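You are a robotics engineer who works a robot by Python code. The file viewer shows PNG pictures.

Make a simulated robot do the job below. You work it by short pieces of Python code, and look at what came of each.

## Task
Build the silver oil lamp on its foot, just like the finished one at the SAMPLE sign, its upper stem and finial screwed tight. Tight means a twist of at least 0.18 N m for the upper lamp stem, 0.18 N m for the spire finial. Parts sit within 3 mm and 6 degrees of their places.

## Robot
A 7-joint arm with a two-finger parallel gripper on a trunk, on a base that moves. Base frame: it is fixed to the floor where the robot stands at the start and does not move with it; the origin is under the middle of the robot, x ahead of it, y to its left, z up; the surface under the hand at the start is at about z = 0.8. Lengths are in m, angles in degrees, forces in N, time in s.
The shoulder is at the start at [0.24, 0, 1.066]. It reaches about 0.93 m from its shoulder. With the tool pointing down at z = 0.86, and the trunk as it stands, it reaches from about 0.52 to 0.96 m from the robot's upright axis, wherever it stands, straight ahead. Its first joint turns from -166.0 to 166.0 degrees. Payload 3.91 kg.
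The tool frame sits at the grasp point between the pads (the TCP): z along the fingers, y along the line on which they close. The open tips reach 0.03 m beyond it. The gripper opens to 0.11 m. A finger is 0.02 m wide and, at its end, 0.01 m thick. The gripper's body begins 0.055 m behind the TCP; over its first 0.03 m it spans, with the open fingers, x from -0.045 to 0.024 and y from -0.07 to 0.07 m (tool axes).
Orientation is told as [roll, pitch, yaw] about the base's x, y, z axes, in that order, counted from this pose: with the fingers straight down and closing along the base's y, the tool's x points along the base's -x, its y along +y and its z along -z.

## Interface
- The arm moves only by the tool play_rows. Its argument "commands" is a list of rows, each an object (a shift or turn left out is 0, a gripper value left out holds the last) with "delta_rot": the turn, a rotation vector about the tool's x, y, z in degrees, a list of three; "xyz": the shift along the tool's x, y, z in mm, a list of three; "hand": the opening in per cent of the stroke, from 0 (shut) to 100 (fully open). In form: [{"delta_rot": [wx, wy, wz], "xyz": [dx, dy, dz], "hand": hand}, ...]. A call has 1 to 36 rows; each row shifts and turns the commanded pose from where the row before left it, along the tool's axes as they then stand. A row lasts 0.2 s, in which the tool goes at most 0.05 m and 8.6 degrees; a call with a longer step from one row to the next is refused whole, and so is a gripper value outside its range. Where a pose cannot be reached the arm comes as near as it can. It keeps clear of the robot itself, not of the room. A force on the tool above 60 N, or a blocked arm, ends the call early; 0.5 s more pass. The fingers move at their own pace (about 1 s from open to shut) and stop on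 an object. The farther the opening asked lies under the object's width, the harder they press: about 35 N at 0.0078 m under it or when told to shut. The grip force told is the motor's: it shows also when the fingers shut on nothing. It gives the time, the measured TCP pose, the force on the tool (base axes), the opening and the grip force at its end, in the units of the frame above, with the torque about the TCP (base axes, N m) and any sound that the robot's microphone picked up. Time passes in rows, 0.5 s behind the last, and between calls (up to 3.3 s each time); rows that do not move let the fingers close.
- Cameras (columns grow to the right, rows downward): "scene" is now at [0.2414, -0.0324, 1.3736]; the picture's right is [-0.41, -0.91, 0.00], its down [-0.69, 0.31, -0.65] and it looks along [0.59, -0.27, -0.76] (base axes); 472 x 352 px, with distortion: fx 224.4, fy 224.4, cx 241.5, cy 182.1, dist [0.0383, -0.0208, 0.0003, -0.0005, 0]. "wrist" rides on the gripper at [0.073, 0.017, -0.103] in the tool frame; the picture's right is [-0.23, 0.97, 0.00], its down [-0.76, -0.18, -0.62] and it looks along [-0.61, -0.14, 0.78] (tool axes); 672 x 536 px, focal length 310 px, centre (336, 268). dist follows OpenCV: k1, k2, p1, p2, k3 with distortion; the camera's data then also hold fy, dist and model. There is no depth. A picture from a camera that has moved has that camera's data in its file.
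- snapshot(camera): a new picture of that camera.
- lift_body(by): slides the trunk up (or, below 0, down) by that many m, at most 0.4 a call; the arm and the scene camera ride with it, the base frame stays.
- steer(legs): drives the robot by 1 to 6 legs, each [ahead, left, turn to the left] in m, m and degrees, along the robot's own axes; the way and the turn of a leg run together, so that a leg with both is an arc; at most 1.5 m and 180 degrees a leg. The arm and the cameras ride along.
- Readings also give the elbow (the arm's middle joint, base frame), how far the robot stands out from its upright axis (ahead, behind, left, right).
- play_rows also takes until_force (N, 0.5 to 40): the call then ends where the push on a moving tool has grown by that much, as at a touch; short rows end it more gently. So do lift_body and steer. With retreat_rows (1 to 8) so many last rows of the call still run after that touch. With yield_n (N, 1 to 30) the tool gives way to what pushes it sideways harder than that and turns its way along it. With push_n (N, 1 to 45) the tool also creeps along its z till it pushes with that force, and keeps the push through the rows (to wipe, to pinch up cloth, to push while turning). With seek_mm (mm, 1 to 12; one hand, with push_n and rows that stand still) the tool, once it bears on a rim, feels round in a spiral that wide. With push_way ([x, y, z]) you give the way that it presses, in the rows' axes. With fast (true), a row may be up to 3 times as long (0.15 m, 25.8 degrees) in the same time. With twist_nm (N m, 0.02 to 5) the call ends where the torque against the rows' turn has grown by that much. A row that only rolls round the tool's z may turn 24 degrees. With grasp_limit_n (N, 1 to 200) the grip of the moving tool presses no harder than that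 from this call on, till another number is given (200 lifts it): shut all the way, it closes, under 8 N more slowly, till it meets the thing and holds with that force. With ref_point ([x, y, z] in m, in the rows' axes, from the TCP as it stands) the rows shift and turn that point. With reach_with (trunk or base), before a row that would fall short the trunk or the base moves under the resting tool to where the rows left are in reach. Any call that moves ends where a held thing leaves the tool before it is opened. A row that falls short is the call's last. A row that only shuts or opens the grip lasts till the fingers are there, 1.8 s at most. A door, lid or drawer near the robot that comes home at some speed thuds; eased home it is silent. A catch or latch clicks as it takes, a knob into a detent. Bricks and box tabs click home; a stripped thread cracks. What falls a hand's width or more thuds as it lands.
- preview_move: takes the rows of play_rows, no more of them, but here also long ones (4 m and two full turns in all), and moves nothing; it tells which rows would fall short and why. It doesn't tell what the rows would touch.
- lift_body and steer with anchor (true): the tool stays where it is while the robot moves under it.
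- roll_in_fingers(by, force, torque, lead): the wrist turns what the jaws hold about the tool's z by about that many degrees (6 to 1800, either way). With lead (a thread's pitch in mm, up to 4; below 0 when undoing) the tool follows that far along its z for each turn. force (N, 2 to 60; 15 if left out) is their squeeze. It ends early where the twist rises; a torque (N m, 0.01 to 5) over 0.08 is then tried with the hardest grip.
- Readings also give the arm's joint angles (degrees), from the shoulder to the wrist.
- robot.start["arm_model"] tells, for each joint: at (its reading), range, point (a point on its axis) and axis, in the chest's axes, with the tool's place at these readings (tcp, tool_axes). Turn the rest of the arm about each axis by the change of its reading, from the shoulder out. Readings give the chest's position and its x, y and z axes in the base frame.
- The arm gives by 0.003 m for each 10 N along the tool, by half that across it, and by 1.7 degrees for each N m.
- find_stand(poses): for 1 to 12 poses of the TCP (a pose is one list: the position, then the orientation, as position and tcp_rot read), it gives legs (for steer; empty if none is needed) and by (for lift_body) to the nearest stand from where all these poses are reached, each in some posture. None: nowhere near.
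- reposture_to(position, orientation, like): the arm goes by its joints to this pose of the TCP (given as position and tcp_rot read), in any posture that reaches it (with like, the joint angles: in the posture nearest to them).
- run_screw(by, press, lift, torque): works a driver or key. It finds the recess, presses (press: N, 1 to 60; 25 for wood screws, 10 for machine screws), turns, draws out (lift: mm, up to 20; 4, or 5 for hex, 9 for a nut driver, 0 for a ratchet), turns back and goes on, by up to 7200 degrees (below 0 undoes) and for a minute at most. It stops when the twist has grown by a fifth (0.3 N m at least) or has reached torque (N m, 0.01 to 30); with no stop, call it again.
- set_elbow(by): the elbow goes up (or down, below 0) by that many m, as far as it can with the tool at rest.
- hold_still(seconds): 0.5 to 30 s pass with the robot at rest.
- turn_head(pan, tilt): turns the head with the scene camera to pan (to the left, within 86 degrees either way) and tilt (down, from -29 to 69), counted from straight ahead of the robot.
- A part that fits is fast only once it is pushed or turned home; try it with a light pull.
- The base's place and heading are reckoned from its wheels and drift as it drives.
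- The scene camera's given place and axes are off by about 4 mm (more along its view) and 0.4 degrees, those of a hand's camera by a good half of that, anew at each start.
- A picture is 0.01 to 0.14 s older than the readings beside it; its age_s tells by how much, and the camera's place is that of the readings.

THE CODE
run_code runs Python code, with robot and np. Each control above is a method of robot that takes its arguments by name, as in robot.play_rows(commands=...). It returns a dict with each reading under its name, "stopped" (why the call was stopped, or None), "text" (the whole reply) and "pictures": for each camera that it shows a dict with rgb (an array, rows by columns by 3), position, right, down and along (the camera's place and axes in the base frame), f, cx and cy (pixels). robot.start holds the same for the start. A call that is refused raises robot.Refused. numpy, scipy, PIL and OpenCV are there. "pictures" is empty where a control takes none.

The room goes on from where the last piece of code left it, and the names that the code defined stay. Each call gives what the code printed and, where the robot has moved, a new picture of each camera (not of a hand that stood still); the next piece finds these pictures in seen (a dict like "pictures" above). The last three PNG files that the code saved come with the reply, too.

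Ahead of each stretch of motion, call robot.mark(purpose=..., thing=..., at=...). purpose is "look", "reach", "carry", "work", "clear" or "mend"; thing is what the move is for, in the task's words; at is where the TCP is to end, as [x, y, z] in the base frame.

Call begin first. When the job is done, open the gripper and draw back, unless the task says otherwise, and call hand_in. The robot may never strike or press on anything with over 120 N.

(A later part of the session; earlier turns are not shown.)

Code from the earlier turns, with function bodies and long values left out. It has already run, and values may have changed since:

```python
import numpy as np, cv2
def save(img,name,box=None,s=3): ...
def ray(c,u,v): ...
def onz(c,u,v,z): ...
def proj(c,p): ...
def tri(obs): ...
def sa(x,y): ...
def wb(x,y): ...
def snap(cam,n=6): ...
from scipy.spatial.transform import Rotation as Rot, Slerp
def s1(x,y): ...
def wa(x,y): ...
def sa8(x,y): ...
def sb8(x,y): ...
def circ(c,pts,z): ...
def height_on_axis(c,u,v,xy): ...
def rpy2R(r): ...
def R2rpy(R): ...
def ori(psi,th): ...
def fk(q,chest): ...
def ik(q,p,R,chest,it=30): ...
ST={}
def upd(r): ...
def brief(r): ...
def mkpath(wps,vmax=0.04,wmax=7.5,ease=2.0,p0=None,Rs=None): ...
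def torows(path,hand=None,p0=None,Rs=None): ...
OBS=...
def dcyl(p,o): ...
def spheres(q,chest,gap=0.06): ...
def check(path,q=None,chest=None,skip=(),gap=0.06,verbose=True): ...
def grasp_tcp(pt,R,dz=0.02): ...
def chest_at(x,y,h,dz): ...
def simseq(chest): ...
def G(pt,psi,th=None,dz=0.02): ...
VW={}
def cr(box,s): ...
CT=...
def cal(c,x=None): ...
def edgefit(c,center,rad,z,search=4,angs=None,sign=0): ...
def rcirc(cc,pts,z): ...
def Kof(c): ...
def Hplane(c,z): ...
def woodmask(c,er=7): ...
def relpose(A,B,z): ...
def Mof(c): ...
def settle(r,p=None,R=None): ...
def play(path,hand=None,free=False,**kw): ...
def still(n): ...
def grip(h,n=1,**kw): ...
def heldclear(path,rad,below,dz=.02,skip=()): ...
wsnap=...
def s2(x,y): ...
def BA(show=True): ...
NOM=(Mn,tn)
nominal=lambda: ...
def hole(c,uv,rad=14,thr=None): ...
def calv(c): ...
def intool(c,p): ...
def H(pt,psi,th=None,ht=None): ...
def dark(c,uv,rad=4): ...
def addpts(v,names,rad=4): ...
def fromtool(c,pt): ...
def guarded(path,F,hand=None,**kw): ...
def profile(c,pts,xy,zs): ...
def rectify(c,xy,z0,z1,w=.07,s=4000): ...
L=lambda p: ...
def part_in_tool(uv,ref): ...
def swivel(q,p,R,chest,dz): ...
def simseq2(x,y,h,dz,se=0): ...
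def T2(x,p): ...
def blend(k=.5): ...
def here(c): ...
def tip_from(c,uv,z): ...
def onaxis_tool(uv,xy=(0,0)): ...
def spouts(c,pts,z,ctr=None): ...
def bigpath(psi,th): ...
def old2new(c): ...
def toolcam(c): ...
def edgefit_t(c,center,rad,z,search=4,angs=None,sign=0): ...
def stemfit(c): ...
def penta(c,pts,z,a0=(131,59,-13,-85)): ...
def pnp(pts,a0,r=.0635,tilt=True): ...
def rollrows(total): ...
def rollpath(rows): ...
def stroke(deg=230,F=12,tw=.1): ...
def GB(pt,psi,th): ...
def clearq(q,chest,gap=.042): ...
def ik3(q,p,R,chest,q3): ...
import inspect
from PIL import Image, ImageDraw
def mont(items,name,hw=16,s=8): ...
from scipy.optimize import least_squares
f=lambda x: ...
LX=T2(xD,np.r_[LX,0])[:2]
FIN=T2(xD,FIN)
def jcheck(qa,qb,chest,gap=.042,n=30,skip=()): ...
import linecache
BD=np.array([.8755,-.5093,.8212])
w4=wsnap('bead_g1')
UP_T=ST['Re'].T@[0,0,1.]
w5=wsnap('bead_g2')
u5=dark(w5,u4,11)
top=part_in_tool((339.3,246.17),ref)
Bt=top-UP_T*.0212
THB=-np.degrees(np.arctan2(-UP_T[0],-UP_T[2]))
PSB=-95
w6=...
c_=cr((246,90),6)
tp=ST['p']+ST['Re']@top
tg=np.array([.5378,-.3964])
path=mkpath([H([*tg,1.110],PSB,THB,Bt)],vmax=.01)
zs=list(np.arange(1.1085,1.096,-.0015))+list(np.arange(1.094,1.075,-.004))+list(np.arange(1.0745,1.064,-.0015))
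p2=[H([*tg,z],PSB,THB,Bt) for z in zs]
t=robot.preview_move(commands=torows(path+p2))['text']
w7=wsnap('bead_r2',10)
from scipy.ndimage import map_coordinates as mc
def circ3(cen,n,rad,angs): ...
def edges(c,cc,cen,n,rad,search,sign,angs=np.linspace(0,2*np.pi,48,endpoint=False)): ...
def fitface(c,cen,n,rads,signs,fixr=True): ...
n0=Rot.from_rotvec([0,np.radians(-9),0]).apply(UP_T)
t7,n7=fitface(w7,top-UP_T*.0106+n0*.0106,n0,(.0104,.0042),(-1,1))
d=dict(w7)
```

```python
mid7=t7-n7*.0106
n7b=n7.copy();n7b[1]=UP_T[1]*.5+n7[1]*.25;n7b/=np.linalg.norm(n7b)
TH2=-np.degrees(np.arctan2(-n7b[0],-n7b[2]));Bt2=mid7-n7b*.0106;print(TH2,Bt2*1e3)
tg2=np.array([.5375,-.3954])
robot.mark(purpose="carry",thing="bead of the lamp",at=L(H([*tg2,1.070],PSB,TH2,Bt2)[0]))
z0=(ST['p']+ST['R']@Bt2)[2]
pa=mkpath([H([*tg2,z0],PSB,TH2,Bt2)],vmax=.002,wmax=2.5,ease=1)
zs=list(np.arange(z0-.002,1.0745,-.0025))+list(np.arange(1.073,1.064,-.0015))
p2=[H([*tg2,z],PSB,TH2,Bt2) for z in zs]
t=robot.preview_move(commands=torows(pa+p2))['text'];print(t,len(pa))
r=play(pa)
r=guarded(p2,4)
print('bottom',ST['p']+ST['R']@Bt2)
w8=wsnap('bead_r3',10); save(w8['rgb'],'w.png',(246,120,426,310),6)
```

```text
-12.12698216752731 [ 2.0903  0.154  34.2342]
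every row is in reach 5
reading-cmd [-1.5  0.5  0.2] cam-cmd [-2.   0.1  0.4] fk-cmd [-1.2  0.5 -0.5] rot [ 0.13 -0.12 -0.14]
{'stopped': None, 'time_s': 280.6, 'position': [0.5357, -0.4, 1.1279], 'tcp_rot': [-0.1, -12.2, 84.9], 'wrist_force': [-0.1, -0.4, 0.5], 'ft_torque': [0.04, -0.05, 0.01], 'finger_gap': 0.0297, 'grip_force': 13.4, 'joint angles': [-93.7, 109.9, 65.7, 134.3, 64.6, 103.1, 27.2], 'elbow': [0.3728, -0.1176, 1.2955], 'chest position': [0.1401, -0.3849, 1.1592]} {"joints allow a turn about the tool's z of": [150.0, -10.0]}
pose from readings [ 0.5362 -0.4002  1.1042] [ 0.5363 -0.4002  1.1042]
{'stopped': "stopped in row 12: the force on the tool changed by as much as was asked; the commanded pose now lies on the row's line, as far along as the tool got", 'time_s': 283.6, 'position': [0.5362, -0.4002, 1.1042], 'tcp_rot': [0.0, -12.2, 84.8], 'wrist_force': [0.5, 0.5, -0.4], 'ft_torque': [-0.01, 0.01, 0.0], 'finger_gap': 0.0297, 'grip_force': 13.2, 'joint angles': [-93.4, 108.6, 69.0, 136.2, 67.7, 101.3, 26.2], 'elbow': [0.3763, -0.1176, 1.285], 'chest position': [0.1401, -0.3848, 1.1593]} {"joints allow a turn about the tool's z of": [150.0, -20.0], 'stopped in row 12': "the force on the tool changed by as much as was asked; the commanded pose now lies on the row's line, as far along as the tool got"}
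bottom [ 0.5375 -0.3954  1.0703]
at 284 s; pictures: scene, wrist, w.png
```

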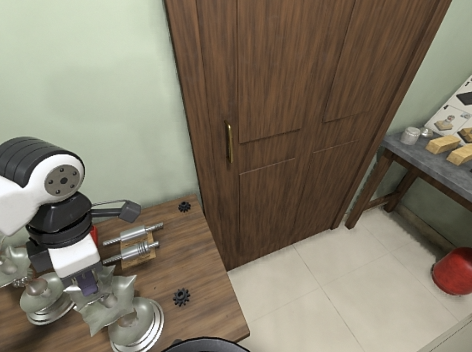

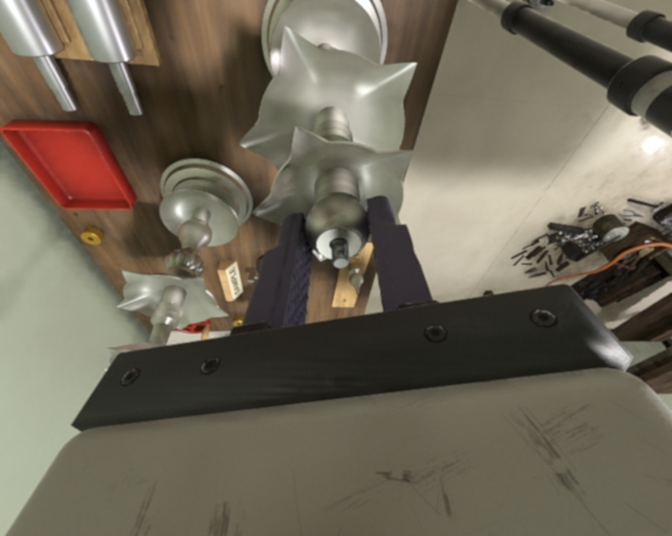

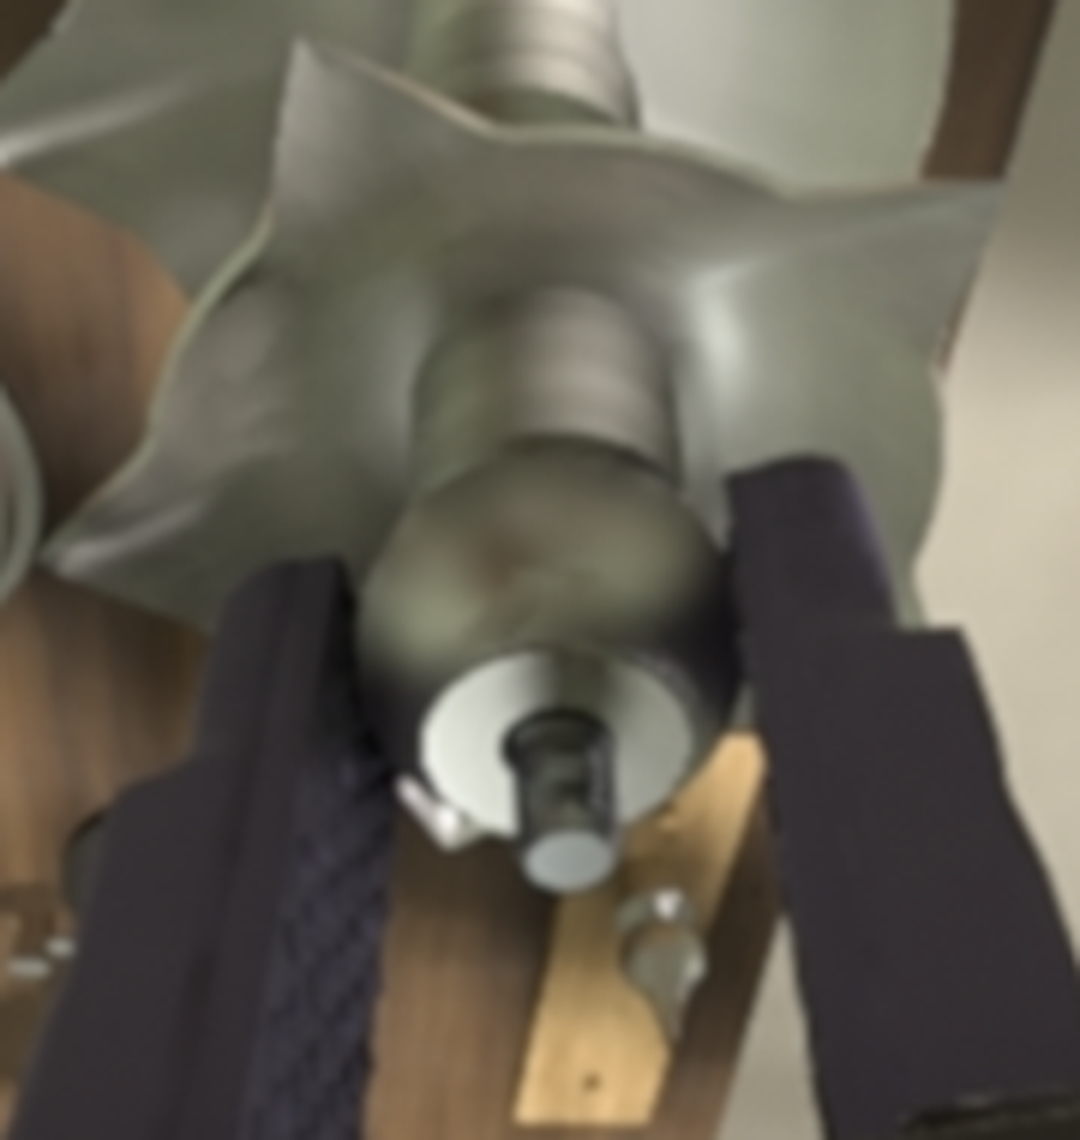

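```python
print(ST['r']['robot x, y, heading'])
c_=cr((246,120),6)
for z in (1.102,1.103,1.104,1.105): print(z,tip_from(w8,c_(568,861),z))
print('bead top',tip_from(w8,c_(557,745),1.0915))
print('fin tip',(proj(cal(w8),FIN)+.5-[246,120])*6, onz(cal(w8),*c_(671,1050),FIN[2]))
LX=np.array([.5372,-.3955])
OBS['bead']=(LX[0],LX[1],.016,1.092)
ch=ST['chest']
for psi in (-120,-95,-70,60):
    print('psi',psi)
    Rf=ori(psi,0)
    path=mkpath([(ST['p']+[0,0,.05],ST['R']),([.555,-.27,1.16],ori(PSB+(psi-PSB)*.3,-5)),([FIN[0]-.01,FIN[1]-.02,1.06],ori(PSB+(psi-PSB)*.9,0)),([*FIN[:2],.96],Rf)],vmax=.035,ease=3)
    q=check(path,gap=.04,skip=('bead','rod','sb','collar'))
    p2=mkpath([([*FIN[:2],.843],Rf)],p0=path[-1][0],Rs=Rf)
    q=check(p2,q=q,gap=.04,skip=('finial',))
    print(robot.preview_move(commands=torows(path+p2))['text'])
    for ps2 in (psi,0,60,90):
        p3=mkpath([([*FIN[:2],.90],Rf),([FIN[0]-.03,FIN[1]-.04,1.08],ori(psi+(ps2-psi)*.2,0)),([.55,-.28,1.18],ori(psi+(ps2-psi)*.7,0)),([*LX,1.18],ori(ps2,0)),([*LX,1.13],ori(ps2,0))],p0=p2[-1][0],Rs=Rf)
        print('   ',ps2,end=' ');q3=check(p3,q=q,gap=.026,skip=('finial','bead','rod'))
```

```text
[0.011, -0.3309, -23.0]
1.102 [ 0.5381 -0.3941  1.102 ]
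1.103 [ 0.5378 -0.3952  1.103 ]
1.104 [ 0.5375 -0.3964  1.104 ]
1.105 [ 0.5373 -0.3975  1.105 ]
bead top [ 0.538  -0.3956  1.0915]
fin tip [[ 667.8534 1049.1113]] [ 0.6011 -0.044   0.8774]
psi -120
rows 18 ikerr 0.0001 q [-116.   78.   78.   97.  101.  103.  118.] elbow [ 0.249  -0.0695  1.0889] [((0.043, 'body', 17), 'torch'), ((0.051, 'finger', 17), 'finial'), ((0.087, 'finger', 0), 'bb'), ((0.135, 'body', 8), 'sample')]
rows 5 ikerr 0.0000 q [-117.   69.   87.   94.  111.   94.  121.] elbow [ 0.2427 -0.0852  1.0327] [((0.042, 'body', 0), 'torch'), ((0.139, 'body', 1), 'sample_bb'), ((0.159, 'body', 0), 'sample_sb'), ((0.159, 'body', 4), 'sign3')]
every row is in reach
    -120 rows 18 ikerr 0.0000 q [-95.  97.  60. 133.  64. 106.  54.] elbow [ 0.3711 -0.0955  1.22  ] [((0.03, 'finger', 17), 'sb'), ((0.042, 'body', 0), 'torch'), ((0.049, 'finger', 17), 'collar'), ((0.103, 'finger', 17), 'bb')]
    0 rows 22 ikerr 0.0000 q [-101.  109.   65.  133.   59.   94.  -60.] elbow [ 0.3317 -0.1013  1.2891] [((0.03, 'finger', 21), 'sb'), ((0.042, 'body', 0), 'torch'), ((0.049, 'finger', 21), 'collar'), ((0.103, 'finger', 21), 'bb')]
    60 rows 30 ikerr 0.0000 q [-105.  117.   67.  133.   56.   87. -115.] elbow [ 0.3076 -0.1159  1.3334] [((0.03, 'finger', 29), 'sb'), ((0.042, 'body', 0), 'torch'), ((0.049, 'finger', 29), 'collar'), ((0.103, 'finger', 29), 'bb')]
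    90 rows 33 ikerr 0.0000 q [-107.  120.   68.  133.   54.   84. -143.] elbow [ 0.2993 -0.1234  1.349 ] [((0.03, 'finger', 32), 'sb'), ((0.042, 'body', 0), 'torch'), ((0.049, 'finger', 32), 'collar'), ((0.103, 'finger', 32), 'bb')]
psi -95
rows 18 ikerr 0.0001 q [-116.   80.   80.   97.   99.  101.   93.] elbow [ 0.2465 -0.0672  1.1012] [((0.046, 'body', 17), 'torch'), ((0.051, 'finger', 17), 'finial'), ((0.087, 'finger', 0), 'bb'), ((0.134, 'body', 7), 'sample')]
rows 5 ikerr 0.0000 q [-117.   71.   89.   94.  108.   92.   95.] elbow [ 0.2419 -0.0808  1.0453] [((0.046, 'body', 4), 'torch'), ((0.15, 'cam', 4), 'sample_bb'), ((0.161, 'body', 4), 'sign3'), ((0.167, 'body', 4), 'sign2')]
every row is in reach
    -95 rows 18 ikerr 0.0000 q [-97. 100.  62. 133.  63. 103.  31.] elbow [ 0.3591 -0.0951  1.2406] [((0.03, 'finger', 17), 'sb'), ((0.046, 'body', 1), 'torch'), ((0.049, 'finger', 17), 'collar'), ((0.103, 'finger', 17), 'bb')]
    0 rows 20 ikerr 0.0000 q [-102.  111.   66.  133.   58.   92.  -59.] elbow [ 0.325  -0.1045  1.3014] [((0.03, 'finger', 19), 'sb'), ((0.046, 'body', 1), 'torch'), ((0.049, 'finger', 19), 'collar'), ((0.103, 'finger', 19), 'bb')]
    60 rows 26 ikerr 0.0000 q [-106.  118.   68.  133.   55.   86. -114.] elbow [ 0.3031 -0.1198  1.3419] [((0.03, 'finger', 25), 'sb'), ((0.046, 'body', 1), 'torch'), ((0.049, 'finger', 25), 'collar'), ((0.103, 'finger', 25), 'bb')]
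    90 rows 30 ikerr 0.0000 q [-107.  121.   68.  133.   53.   83. -143.] elbow [ 0.2958 -0.1269  1.3557] [((0.03, 'finger', 29), 'sb'), ((0.046, 'body', 1), 'torch'), ((0.049, 'finger', 29), 'collar'), ((0.103, 'finger', 29), 'bb')]
psi -70
rows 18 ikerr 0.0001 q [-117.   82.   82.   97.   97.   99.   68.] elbow [ 0.2441 -0.0651  1.1154] [((0.051, 'finger', 17), 'finial'), ((0.057, 'body', 17), 'torch'), ((0.087, 'finger', 0), 'bb'), ((0.134, 'body', 7), 'sample')]
rows 5 ikerr 0.0000 q [-117.   74.   91.   94.  106.   90.   70.] elbow [ 0.2417 -0.0765  1.059 ] [((0.057, 'body', 0), 'torch'), ((0.12, 'cam', 2), 'sample_bb'), ((0.14, 'cam', 0), 'sample_sb'), ((0.172, 'body', 4), 'sign3')]
every row is in reach
    -70 rows 18 ikerr 0.0000 q [-99. 104.  63. 133.  61.  99.   8.] elbow [ 0.3462 -0.0968  1.2633] [((0.03, 'finger', 17), 'sb'), ((0.049, 'finger', 17), 'collar'), ((0.057, 'body', 0), 'torch'), ((0.103, 'finger', 17), 'bb')]
    0 rows 18 ikerr 0.0000 q [-103.  113.   66.  133.   58.   91.  -58.] elbow [ 0.3198 -0.1074  1.3108] [((0.03, 'finger', 17), 'sb'), ((0.049, 'finger', 17), 'collar'), ((0.057, 'body', 0), 'torch'), ((0.103, 'finger', 17), 'bb')]
    60 rows 24 ikerr 0.0000 q [-107.  120.   68.  133.   54.   85. -113.] elbow [ 0.2993 -0.1233  1.3489] [((0.03, 'finger', 23), 'sb'), ((0.049, 'finger', 23), 'collar'), ((0.057, 'body', 0), 'torch'), ((0.103, 'finger', 23), 'bb')]
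    90 rows 27 ikerr 0.0000 q [-108.  122.   68.  133.   53.   83. -142.] elbow [ 0.2933 -0.1295  1.3604] [((0.03, 'finger', 26), 'sb'), ((0.049, 'finger', 26), 'collar'), ((0.057, 'body', 0), 'torch'), ((0.103, 'finger', 26), 'bb')]
psi 60
rows 26 ikerr 0.0000 q [-117.  101.   99.   97.   80.   80.  -62.] elbow [ 0.245  -0.0676  1.2203] [((0.046, 'body', 25), 'torch'), ((0.051, 'finger', 25), 'finial'), ((0.087, 'finger', 0), 'bb'), ((0.123, 'cam', 13), 'sample')]
rows 5 ikerr 0.0000 q [-114.   92.  108.   94.   90.   72.  -63.] elbow [ 0.2581 -0.0631  1.1592] [((0.046, 'body', 4), 'torch'), ((0.13, 'body', 1), 'sample_bb'), ((0.15, 'body', 0), 'sample_sb'), ((0.16, 'body', 4), 'sign3')]
every row is in reach
    60 rows 18 ikerr 0.0000 q [-108.  123.   69.  133.   52.   82. -111.] elbow [ 0.2908 -0.1323  1.3652] [((0.03, 'finger', 17), 'sb'), ((0.046, 'body', 1), 'torch'), ((0.049, 'finger', 17), 'collar'), ((0.103, 'finger', 17), 'bb')]
    0 rows 18 ikerr 0.0000 q [-106.  118.   67.  133.   55.   86.  -55.] elbow [ 0.305  -0.1181  1.3383] [((0.03, 'finger', 17), 'sb'), ((0.046, 'body', 1), 'torch'), ((0.049, 'finger', 17), 'collar'), ((0.103, 'finger', 17), 'bb')]
    60 rows 18 ikerr 0.0000 q [-108.  123.   69.  133.   52.   82. -111.] elbow [ 0.2908 -0.1323  1.3652] [((0.03, 'finger', 17), 'sb'), ((0.046, 'body', 1), 'torch'), ((0.049, 'finger', 17), 'collar'), ((0.103, 'finger', 17), 'bb')]
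    90 rows 18 ikerr 0.0000 q [-108.  124.   69.  133.   52.   81. -141.] elbow [ 0.2885 -0.1351  1.3697] [((0.03, 'finger', 17), 'sb'), ((0.046, 'body', 1), 'torch'), ((0.049, 'finger', 17), 'collar'), ((0.103, 'finger', 17), 'bb')]
at 284 s; pictures: scene, wrist
```

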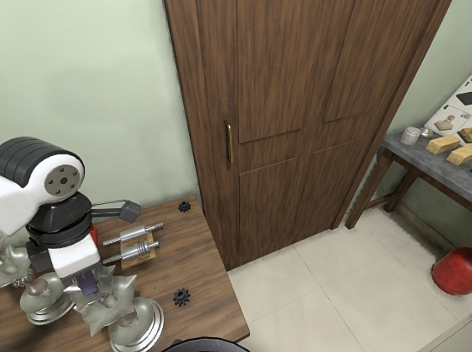

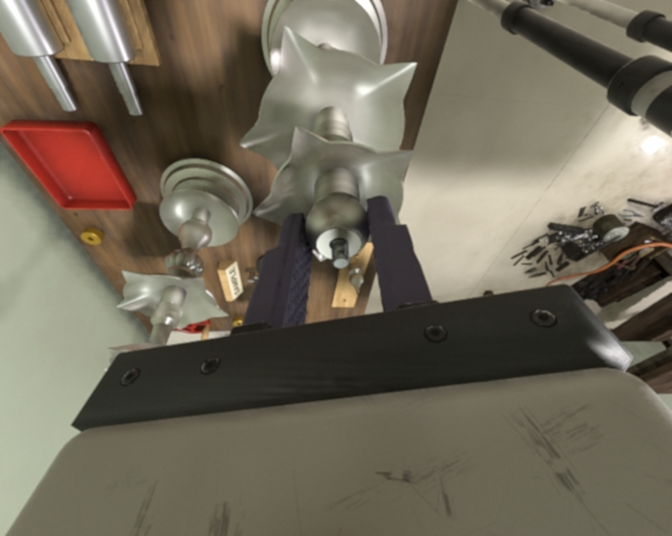

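```python
def pv(path):
    try: return robot.preview_move(commands=torows(path))['text']
    except Exception as e: return 'refused '+str(e)
P_=np.r_[LX,1.125]
print(pv([(P_,ori(p,0)) for p in np.arange(-95,121,10)]))
print(pv([(P_,ori(p,0)) for p in np.arange(-95,-251,-10)]))
print(pv([(ST['p'],ST['R']@Rot.from_rotvec([0,0,-a],degrees=True).as_matrix()) for a in np.arange(10,181,10)]))
psi=60;Rf=ori(psi,0)
path=mkpath([(ST['p']+[0,0,.05],ST['R']),([.555,-.27,1.16],ori(PSB+(psi-PSB)*.3,-5)),([FIN[0]-.01,FIN[1]-.02,1.06],ori(PSB+(psi-PSB)*.9,0)),([*FIN[:2],.96],Rf),([*FIN[:2],.843],Rf)],vmax=.1,wmax=25,ease=.1)
p3=mkpath([([*FIN[:2],.90],Rf),([FIN[0]-.03,FIN[1]-.04,1.08],ori(65,0)),([.55,-.28,1.18],ori(80,0)),([*LX,1.18],ori(90,0)),([*LX,1.13],ori(90,0))],p0=path[-1][0],Rs=Rf,vmax=.1,ease=.1)
p4=[(P_,ori(p,0)) for p in np.arange(60,-241,-30)]
print(len(path),len(p3),len(p4),pv(path+p3+p4))
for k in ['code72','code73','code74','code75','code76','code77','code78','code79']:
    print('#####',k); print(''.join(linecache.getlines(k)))
```

```text
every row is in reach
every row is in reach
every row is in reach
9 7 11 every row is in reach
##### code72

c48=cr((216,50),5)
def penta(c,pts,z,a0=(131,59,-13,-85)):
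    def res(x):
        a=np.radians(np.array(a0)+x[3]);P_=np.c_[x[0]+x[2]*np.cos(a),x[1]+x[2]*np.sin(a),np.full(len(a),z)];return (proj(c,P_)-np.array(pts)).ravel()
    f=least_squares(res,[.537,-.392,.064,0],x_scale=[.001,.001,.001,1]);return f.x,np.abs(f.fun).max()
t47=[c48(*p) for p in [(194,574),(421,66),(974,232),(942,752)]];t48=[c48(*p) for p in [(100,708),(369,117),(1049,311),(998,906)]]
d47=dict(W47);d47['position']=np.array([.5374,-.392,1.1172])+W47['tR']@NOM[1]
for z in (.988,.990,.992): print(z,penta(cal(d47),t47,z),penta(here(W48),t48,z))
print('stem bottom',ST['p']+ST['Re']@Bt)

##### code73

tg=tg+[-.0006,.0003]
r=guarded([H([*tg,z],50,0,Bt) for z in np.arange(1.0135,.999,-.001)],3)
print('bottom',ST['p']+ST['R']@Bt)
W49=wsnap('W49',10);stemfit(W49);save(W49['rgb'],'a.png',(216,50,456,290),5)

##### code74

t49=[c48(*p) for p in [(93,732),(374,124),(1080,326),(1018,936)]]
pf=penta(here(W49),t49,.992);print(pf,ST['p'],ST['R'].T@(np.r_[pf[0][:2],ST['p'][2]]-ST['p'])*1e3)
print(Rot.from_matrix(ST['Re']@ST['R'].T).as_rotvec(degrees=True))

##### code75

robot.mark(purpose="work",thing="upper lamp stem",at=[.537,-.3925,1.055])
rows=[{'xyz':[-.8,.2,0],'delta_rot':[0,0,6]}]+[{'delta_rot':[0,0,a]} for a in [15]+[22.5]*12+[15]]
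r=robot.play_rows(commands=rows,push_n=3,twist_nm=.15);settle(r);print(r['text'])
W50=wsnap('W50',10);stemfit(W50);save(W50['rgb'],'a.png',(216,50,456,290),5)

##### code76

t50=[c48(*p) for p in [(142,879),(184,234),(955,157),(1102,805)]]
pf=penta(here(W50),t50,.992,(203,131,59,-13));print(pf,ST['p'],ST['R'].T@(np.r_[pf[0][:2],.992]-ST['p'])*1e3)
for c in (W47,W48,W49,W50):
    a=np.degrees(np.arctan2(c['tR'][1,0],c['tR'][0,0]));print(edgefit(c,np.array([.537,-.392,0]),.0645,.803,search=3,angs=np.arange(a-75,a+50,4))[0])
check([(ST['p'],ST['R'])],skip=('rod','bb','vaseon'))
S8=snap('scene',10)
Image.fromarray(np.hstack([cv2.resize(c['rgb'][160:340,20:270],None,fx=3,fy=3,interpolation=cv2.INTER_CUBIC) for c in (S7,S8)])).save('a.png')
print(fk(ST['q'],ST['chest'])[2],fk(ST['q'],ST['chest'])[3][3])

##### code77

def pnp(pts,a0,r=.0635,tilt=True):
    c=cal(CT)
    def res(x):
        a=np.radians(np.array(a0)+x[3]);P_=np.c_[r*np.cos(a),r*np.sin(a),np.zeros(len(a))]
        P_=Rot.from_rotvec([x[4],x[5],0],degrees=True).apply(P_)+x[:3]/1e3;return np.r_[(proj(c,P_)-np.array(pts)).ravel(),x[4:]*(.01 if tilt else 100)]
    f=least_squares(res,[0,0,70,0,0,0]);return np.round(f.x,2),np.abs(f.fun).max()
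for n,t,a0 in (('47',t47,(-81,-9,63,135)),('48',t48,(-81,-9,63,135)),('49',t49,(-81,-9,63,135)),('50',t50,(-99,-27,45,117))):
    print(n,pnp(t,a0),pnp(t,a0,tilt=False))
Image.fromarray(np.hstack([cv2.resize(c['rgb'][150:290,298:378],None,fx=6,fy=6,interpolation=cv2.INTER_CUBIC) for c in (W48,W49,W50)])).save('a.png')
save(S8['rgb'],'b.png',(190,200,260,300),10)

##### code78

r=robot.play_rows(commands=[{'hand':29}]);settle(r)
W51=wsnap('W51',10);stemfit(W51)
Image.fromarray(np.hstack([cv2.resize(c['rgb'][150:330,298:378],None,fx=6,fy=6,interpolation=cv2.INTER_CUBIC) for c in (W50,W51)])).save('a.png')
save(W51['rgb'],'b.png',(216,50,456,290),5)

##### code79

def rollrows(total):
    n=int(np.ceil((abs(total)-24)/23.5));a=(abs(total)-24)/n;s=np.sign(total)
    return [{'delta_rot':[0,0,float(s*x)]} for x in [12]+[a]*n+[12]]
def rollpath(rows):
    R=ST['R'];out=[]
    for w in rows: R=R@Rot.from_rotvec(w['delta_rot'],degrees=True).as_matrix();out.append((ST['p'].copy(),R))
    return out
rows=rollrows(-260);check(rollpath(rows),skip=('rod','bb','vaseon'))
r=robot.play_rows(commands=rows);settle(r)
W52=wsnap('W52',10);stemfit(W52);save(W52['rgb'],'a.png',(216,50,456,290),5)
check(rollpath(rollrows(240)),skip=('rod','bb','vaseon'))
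at 284 s; pictures: scene, wrist
```

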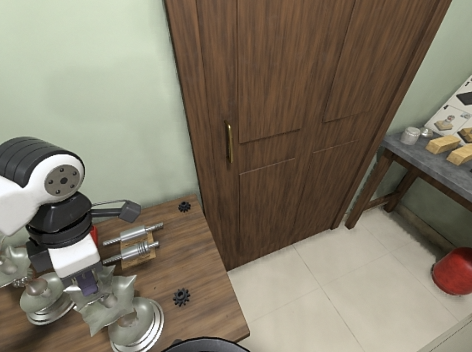

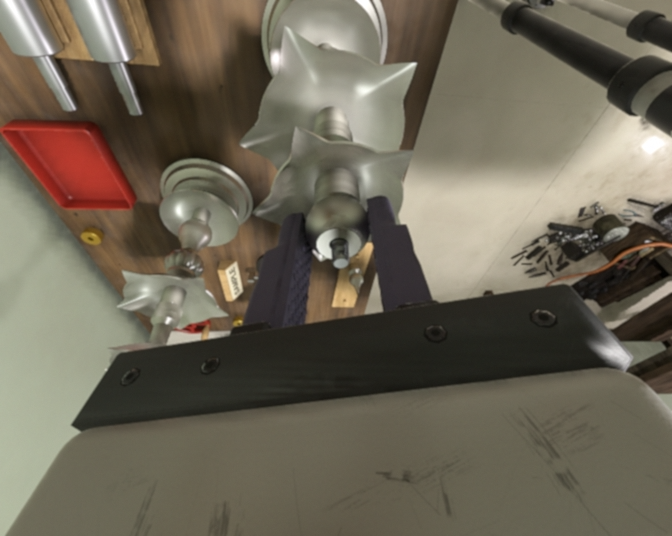

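```python
print(ST['r']['chest axes'])
robot.mark(purpose='clear',thing='bead of the lamp',at=L(ST['p']+[0,0,.06]))
blend(.5)
r=grip(36,n=1)
PSF=62;Rf=ori(PSF,0)
up=(ST['p']+[0,0,.055],ST['R'])
path=mkpath([up,([.548,-.30,1.185],ori(PSB+(PSF-PSB)*.25,-6)),([FIN[0]-.025,FIN[1]-.04,1.08],ori(PSB+(PSF-PSB)*.88,0)),([*FIN[:2],.96],Rf)],vmax=.035,wmax=7.5,ease=4)
q=check(path,gap=.04); print(np.round([p for p,R in path[:7]],4))
q=check(path,gap=.04,skip=('bead','rod','sb','collar'))
t=pv(path);print(t)
if t.startswith('every'):
    robot.mark(purpose='reach',thing='spire finial',at=[float(FIN[0]),float(FIN[1]),.843])
    r=play(path); print(r['text'])
    f1=wsnap('fin_h1',10); save(f1['rgb'],'w.png',(246,60,426,250),6)
    print((proj(cal(f1),[FIN,[*FIN[:2],.81]])+.5-[246,60])*6)
```

```text
[[0.9203, -0.3912, 0.0], [0.3912, 0.9203, 0.0], [0.0, 0.0, 1.0]]
reading-cmd [-0.5  0.2 -0. ] cam-cmd [-0.5  0.1  0. ] fk-cmd [-0.7  0.4 -0.5] rot [ 0.23 -0.03 -0.18]
{'stopped': None, 'time_s': 284.1, 'position': [0.5362, -0.4002, 1.1042], 'tcp_rot': [0.0, -12.2, 84.8], 'wrist_force': [-0.4, -0.7, -0.3], 'ft_torque': [-0.02, -0.05, 0.02], 'finger_gap': 0.0398, 'grip_force': 0.1, 'joint angles': [-93.4, 108.6, 69.0, 136.3, 67.7, 101.3, 26.2], 'elbow': [0.3763, -0.1176, 1.285], 'chest position': [0.1401, -0.3848, 1.1593]} {'mean force': [-0.32, -0.06, 0.14], "joints allow a turn about the tool's z of": [150.0, -20.0]}
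rows 28 ikerr 0.0001 q [-116.  102.  100.   97.   79.   79.  -64.] elbow [ 0.2467 -0.0694  1.2296] [((-0.002, 'finger', 0), 'bead'), ((0.01, 'finger', 0), 'rod'), ((0.013, 'finger', 0), 'sb'), ((0.033, 'finger', 0), 'collar')]
[[ 0.5367 -0.4004  1.1124]
 [ 0.5367 -0.4004  1.128 ]
 [ 0.5367 -0.4004  1.1518]
 [ 0.5379 -0.3892  1.1706]
 [ 0.5398 -0.372   1.1764]
 [ 0.5418 -0.3543  1.1801]
 [ 0.5438 -0.336   1.1827]]
rows 28 ikerr 0.0001 q [-116.  102.  100.   97.   79.   79.  -64.] elbow [ 0.2467 -0.0694  1.2296] [((0.046, 'body', 27), 'torch'), ((0.051, 'finger', 27), 'finial'), ((0.086, 'finger', 0), 'bb'), ((0.135, 'body', 27), 'sample_bb')]
every row is in reach
reading-cmd [ 0.5 -0.7  0.3] cam-cmd [-1.   0.2 -0.7] fk-cmd [-1.   0.4 -1.6] rot [-0.09  0.07  0.  ]
{'stopped': None, 'time_s': 290.2, 'position': [0.6023, -0.0455, 0.9603], 'tcp_rot': [0.0, -0.2, -117.9], 'wrist_force': [-0.4, 0.5, 0.4], 'ft_torque': [-0.01, -0.02, -0.01], 'finger_gap': 0.0398, 'grip_force': 0.0, 'joint angles': [-117.0, 84.0, 84.2, 97.0, 95.2, 96.5, -64.5], 'elbow': [0.2423, -0.0639, 1.127], 'chest position': [0.1394, -0.3849, 1.1601]} {"joints allow a turn about the tool's z of": [230.0, -110.0]}
time_s: 290.2
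position: [0.6023, -0.0455, 0.9603]
tcp_rot: [0.0, -0.2, -117.9]
wrist_force: [-0.4, 0.5, 0.4]
ft_torque: [-0.01, -0.02, -0.01]
finger_gap: 0.0398
grip_force: 0.0
joint angles: [-117.0, 84.0, 84.2, 97.0, 95.2, 96.5, -64.5]
elbow: [0.2423, -0.0639, 1.127]
joints allow a turn about the tool's z of: [230.0, -110.0]
trunk travel left (down, up): [-0.675, 0.007]
robot x, y, heading: [0.011, -0.3309, -23.0]
stands out: [0.489, 0.34, 0.593, 0.34]
chest position: [0.1394, -0.3849, 1.1601]
chest axes: [[0.9203, -0.3912, 0.0001], [0.3912, 0.9203, 0.0001], [-0.0001, 0.0, 1.0]]
head pan, tilt: [-24.0, 43.9]
[[552.4735 719.1485]
 [551.2138 518.0667]]
at 290 s; pictures: scene, wrist, w.png
```

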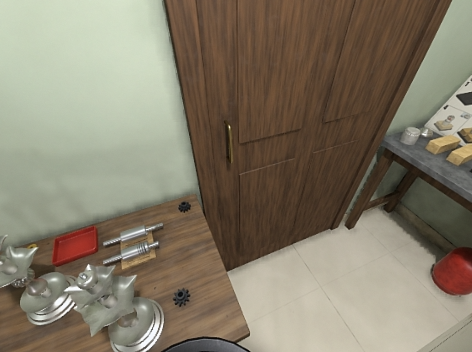

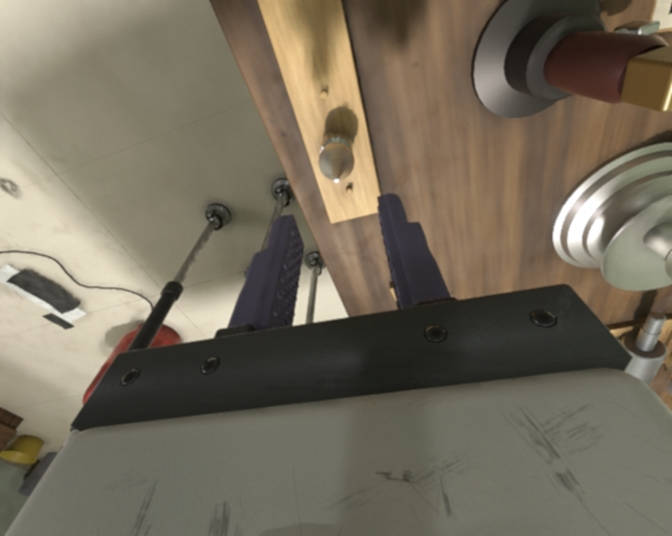

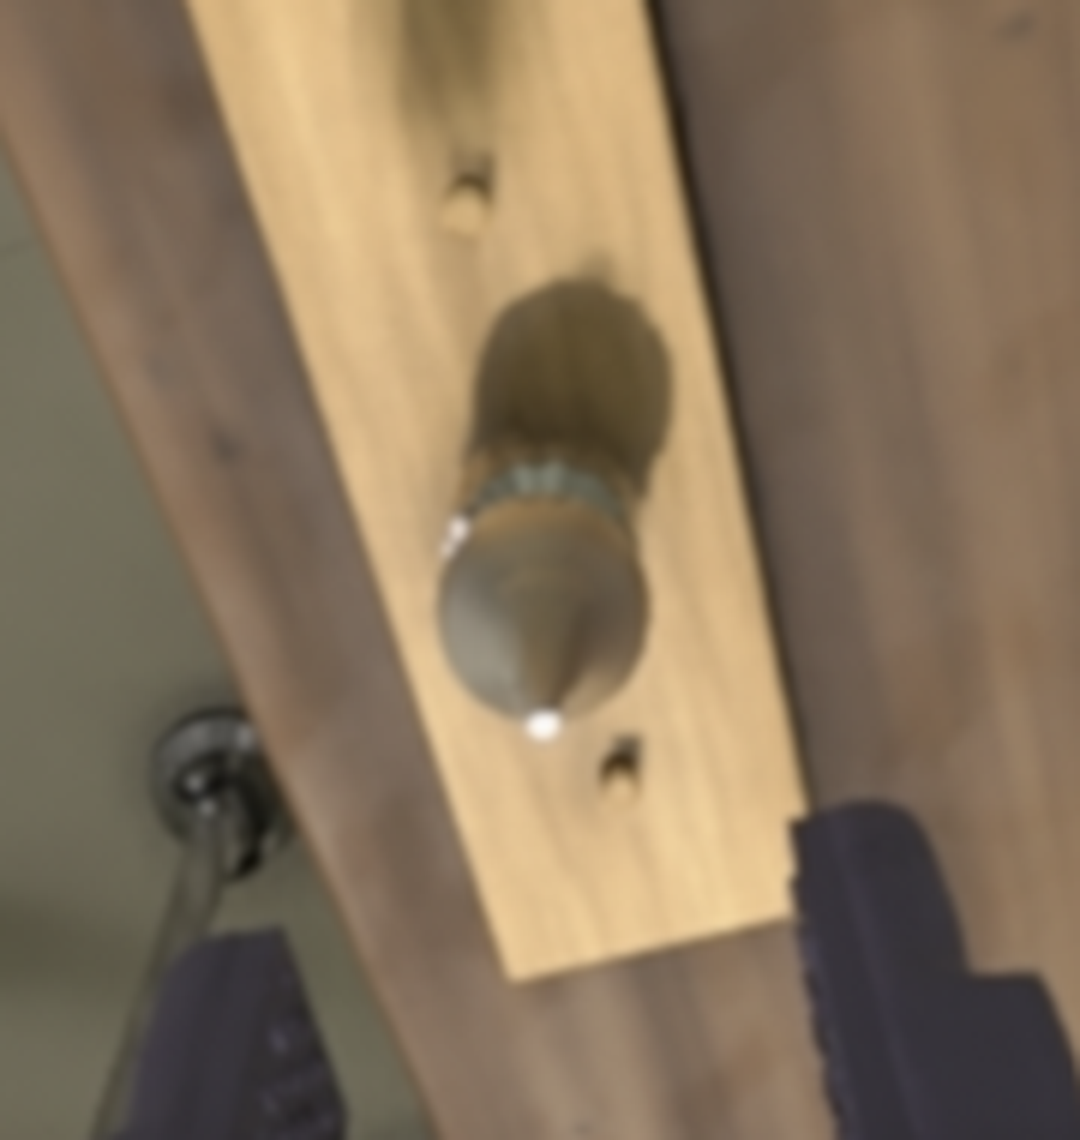

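```python
c_=cr((246,60),6)
for z in (.876,.877,.878): print('tip',z,tip_from(f1,c_(543,724),z))
for z in (.839,.841,.843):
    a,b=tip_from(f1,c_(438,606),z),tip_from(f1,c_(650,608),z);print('onion',z,(a+b)/2,np.linalg.norm(a-b))
print(tri([(cal(f1),*c_(543,724)),(cal(w8),*cr((246,120),6)(671,1050))]))
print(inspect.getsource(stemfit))
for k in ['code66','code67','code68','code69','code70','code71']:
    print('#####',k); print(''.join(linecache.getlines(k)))
for k,c in VW.items():
    try:
        uv=proj(cal(c),FIN-[0,0,.03])[0];d=np.linalg.norm(c['position']-FIN)
        if d<.26 and 0<uv[0]<672 and 0<uv[1]<330: print(k,np.round(uv),round(d,3))
    except Exception as e: pass
```

```text
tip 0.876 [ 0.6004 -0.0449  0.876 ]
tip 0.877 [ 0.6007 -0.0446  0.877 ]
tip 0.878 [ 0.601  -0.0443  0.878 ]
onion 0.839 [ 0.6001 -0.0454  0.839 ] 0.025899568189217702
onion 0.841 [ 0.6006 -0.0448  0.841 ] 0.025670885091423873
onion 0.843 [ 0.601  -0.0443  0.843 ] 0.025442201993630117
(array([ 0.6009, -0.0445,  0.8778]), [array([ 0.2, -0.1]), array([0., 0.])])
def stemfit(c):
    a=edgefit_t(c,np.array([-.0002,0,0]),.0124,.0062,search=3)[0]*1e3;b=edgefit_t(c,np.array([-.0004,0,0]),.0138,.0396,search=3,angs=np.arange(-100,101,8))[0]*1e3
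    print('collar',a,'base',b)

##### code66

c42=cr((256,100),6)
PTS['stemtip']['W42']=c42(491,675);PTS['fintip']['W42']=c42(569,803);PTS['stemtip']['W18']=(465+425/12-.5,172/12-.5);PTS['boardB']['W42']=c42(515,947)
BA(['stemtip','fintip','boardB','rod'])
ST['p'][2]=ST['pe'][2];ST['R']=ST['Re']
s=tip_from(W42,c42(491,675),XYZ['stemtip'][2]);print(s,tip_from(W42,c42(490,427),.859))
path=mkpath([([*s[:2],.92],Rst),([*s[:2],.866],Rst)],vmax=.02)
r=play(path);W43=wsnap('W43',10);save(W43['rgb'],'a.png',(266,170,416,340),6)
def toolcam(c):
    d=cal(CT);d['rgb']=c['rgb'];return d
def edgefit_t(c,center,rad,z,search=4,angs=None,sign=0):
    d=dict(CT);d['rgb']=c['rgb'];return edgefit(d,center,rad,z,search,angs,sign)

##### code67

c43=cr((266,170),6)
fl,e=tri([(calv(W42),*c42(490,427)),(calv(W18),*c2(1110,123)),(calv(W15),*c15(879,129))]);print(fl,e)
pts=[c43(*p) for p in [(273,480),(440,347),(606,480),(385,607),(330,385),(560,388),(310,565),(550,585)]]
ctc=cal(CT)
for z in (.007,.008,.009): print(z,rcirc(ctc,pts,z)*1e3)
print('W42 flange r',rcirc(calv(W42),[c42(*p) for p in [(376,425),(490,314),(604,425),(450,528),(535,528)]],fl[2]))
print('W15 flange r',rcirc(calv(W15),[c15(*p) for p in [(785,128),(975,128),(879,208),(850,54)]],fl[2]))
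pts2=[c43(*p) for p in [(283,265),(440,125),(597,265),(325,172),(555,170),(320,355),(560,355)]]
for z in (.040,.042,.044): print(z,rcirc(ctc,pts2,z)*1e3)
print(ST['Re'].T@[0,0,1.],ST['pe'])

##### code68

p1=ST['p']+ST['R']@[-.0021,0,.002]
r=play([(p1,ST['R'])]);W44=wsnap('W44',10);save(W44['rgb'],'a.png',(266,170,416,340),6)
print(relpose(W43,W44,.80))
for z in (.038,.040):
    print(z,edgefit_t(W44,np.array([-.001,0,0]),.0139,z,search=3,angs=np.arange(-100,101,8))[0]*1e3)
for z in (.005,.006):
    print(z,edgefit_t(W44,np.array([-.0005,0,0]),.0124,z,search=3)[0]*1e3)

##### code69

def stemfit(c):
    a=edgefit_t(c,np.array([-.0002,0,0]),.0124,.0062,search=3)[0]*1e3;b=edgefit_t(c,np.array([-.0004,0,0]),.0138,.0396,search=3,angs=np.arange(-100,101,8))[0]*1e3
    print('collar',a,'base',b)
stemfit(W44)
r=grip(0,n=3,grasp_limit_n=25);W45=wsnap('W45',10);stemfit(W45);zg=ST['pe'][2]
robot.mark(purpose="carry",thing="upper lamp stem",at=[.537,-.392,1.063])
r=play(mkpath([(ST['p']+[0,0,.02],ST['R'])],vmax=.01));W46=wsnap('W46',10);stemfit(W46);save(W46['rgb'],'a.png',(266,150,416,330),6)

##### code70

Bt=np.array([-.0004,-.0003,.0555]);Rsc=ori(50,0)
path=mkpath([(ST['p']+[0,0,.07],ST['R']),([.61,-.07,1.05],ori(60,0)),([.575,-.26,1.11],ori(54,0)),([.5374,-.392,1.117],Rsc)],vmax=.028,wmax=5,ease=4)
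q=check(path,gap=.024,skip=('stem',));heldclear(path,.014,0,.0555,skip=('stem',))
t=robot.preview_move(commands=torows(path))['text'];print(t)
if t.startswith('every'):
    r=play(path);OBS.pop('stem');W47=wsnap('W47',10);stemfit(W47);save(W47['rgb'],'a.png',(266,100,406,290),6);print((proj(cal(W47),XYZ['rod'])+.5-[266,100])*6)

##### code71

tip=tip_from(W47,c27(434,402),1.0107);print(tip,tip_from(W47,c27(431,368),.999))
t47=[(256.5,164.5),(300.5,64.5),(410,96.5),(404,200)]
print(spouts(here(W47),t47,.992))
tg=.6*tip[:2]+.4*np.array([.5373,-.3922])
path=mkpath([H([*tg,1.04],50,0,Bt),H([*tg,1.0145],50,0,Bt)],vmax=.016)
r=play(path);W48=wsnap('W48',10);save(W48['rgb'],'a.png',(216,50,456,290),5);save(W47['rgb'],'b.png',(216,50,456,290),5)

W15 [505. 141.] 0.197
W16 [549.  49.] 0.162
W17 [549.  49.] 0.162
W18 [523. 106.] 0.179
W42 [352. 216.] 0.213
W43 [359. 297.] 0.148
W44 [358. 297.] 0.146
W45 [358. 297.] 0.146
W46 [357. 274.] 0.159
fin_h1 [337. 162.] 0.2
at 290 s; pictures: none, as the robot has not moved
```

```python
FX=np.array([.6007,-.0446])
path=mkpath([([*FX,.915],Rf),([*FX,.8465],Rf)],vmax=.02)
check(path,gap=.04,skip=('finial',))
r=play(path)
f2=wsnap('fin_g0',12); save(f2['rgb'],'w.png',(266,170,416,350),6)
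print((proj(cal(f2),[[*FX,.8775],[*FX,.841],[*FX,.81]])+.5-[266,170])*6)
ims=[]
for k in ('W15','W16','W18'):
    c=VW[k];u,v=np.round(proj(cal(c),[.6015,-.0412,.845])[0]).astype(int)
    ims.append(np.array(Image.fromarray(c['rgb']).crop((u-60,v-50,u+60,v+70)).resize((480,480),Image.BICUBIC)))
Image.fromarray(np.hstack(ims)).save('old.png')
```

```text
rows 8 ikerr 0.0000 q [-117.   76.   93.   95.  104.   88.  -63.] elbow [ 0.2406 -0.0733  1.0718] [((0.046, 'body', 0), 'torch'), ((0.131, 'body', 7), 'sample_bb'), ((0.15, 'body', 0), 'sample_sb'), ((0.163, 'body', 7), 'sign3')]
reading-cmd [-0.3 -0.5  0.2] cam-cmd [ 0.7 -0.7  0.2] fk-cmd [-0.2 -0.5 -1.3] rot [-0.17  0.04  0.04]
{'stopped': None, 'time_s': 292.0, 'position': [0.6004, -0.0451, 0.8467], 'tcp_rot': [0.0, -0.2, -118.0], 'wrist_force': [-1.0, 0.0, 0.9], 'ft_torque': [-0.03, 0.0, -0.01], 'finger_gap': 0.0398, 'grip_force': 0.0, 'joint angles': [-117.3, 76.4, 93.5, 94.5, 103.7, 87.7, -62.9], 'elbow': [0.2421, -0.0758, 1.0741], 'chest position': [0.1395, -0.3849, 1.16]} {"joints allow a turn about the tool's z of": [230.0, -120.0]}
[[434.2524 844.2841]
 [431.9815 479.3242]
 [430.6894 271.6576]]
at 292 s; pictures: scene, wrist, w.png, old.png
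```

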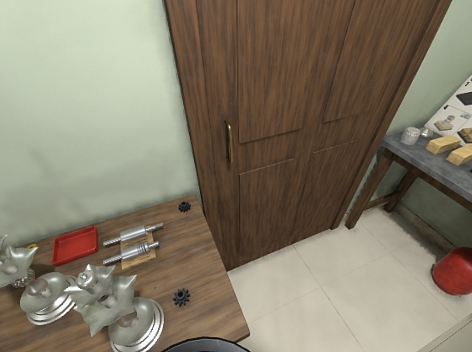

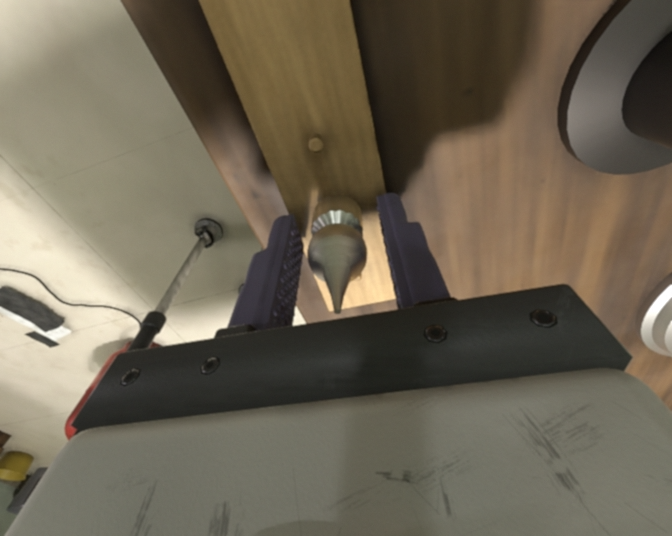

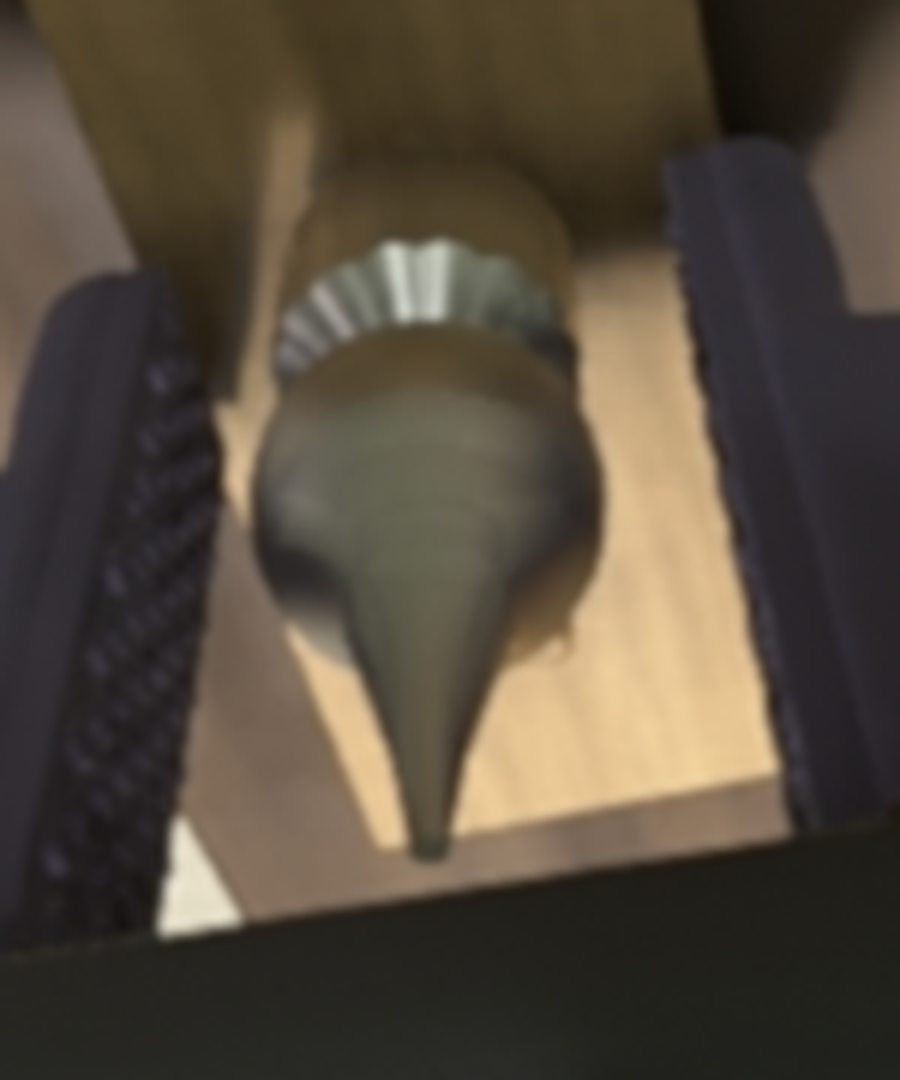

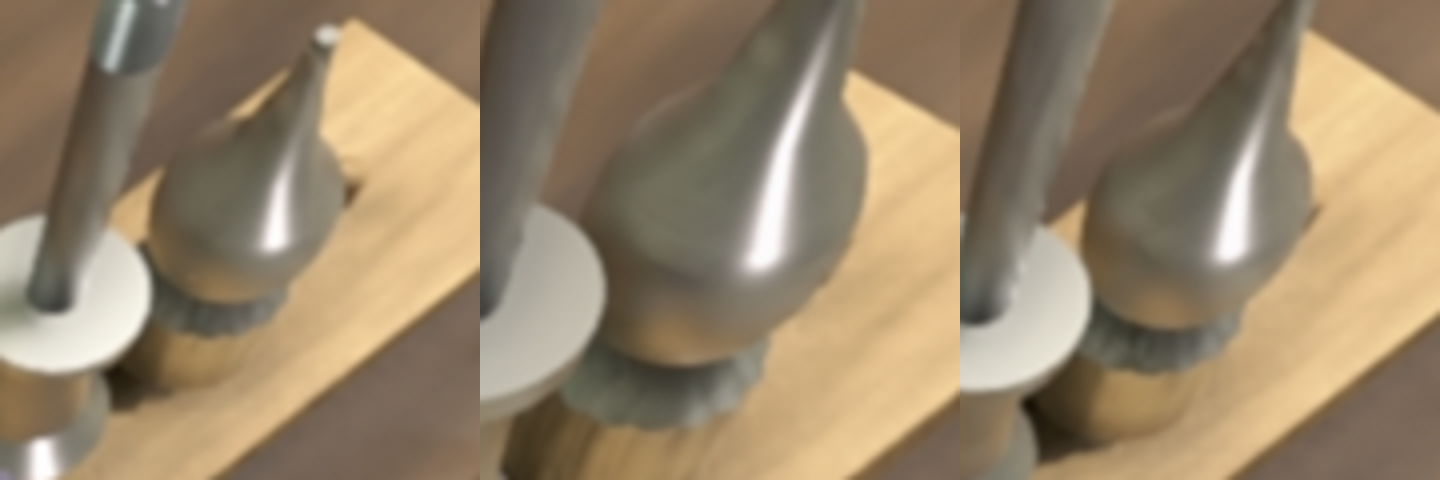

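```python
c2_=cr((266,170),6);ctc=cal(CT)
print(tri([(cal(f1),*cr((246,60),6)(543,724)),(cal(w8),*cr((246,120),6)(671,1050)),(cal(f2),*c2_(429,853))]))
print(tri([(cal(f1),*cr((246,60),6)(543,724)),(cal(f2),*c2_(429,853))]))
print(tri([(cal(f1),*cr((246,60),6)(544,607)),(cal(f2),*c2_(429.5,501))]))
print(ST['pe'],ST['Re'].T@[0,0,1.])
for z in (-.030,-.031,-.032): print('tip',z,onz(ctc,*c2_(429,853),z)*1e3)
for z in (.003,.004,.005,.006):
    a,b=onz(ctc,*c2_(252,505),z),onz(ctc,*c2_(607,497),z);print('onion',z,(a+b)/2*1e3,np.linalg.norm(a-b)*1e3)
for z in (.019,.021,.023):
    print('knurl',z,rcirc(ctc,[c2_(*p) for p in [(274,365),(579,360),(418,238),(330,275),(500,254),(555,300),(287,315)]],z)*1e3)
for z in (.036,.037):
    print('bottom',z,onz(ctc,*c2_(425,156),z)*1e3)
```

```text
(array([ 0.6008, -0.0445,  0.878 ]), [array([-0. ,  0.2]), array([0.1, 0.1]), array([ 0.8, -0.7])])
(array([ 0.601 , -0.044 ,  0.8788]), [array([-0.2,  0. ]), array([0.4, 0. ])])
(array([ 0.6013, -0.0438,  0.8452]), [array([-0.2,  0. ]), array([ 0.3, -0. ])])
[ 0.6009 -0.0452  0.8467] [-0.0029  0.0007 -1.    ]
tip -0.03 [ -1.4994  -0.8199 -30.    ]
tip -0.031 [ -0.4734  -0.588  -31.    ]
tip -0.032 [  0.5525  -0.3562 -32.    ]
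onion 0.003 [ 0.1443 -0.4012  3.    ] 25.558382550115322
onion 0.004 [-0.5553 -0.5588  4.    ] 25.793356428040905
onion 0.005 [-1.2549 -0.7165  5.    ] 26.02833030596649
onion 0.006 [-1.9545 -0.8741  6.    ] 26.26330418389207
knurl 0.019 [ 0.7923 -0.4555 11.9636]
knurl 0.021 [-0.416  -0.7314 12.1553]
knurl 0.023 [-1.6244 -1.0073 12.347 ]
bottom 0.036 [11.1077  1.7694 36.    ]
bottom 0.037 [10.6483  1.6638 37.    ]
at 292 s; pictures: none, as the robot has not moved
```

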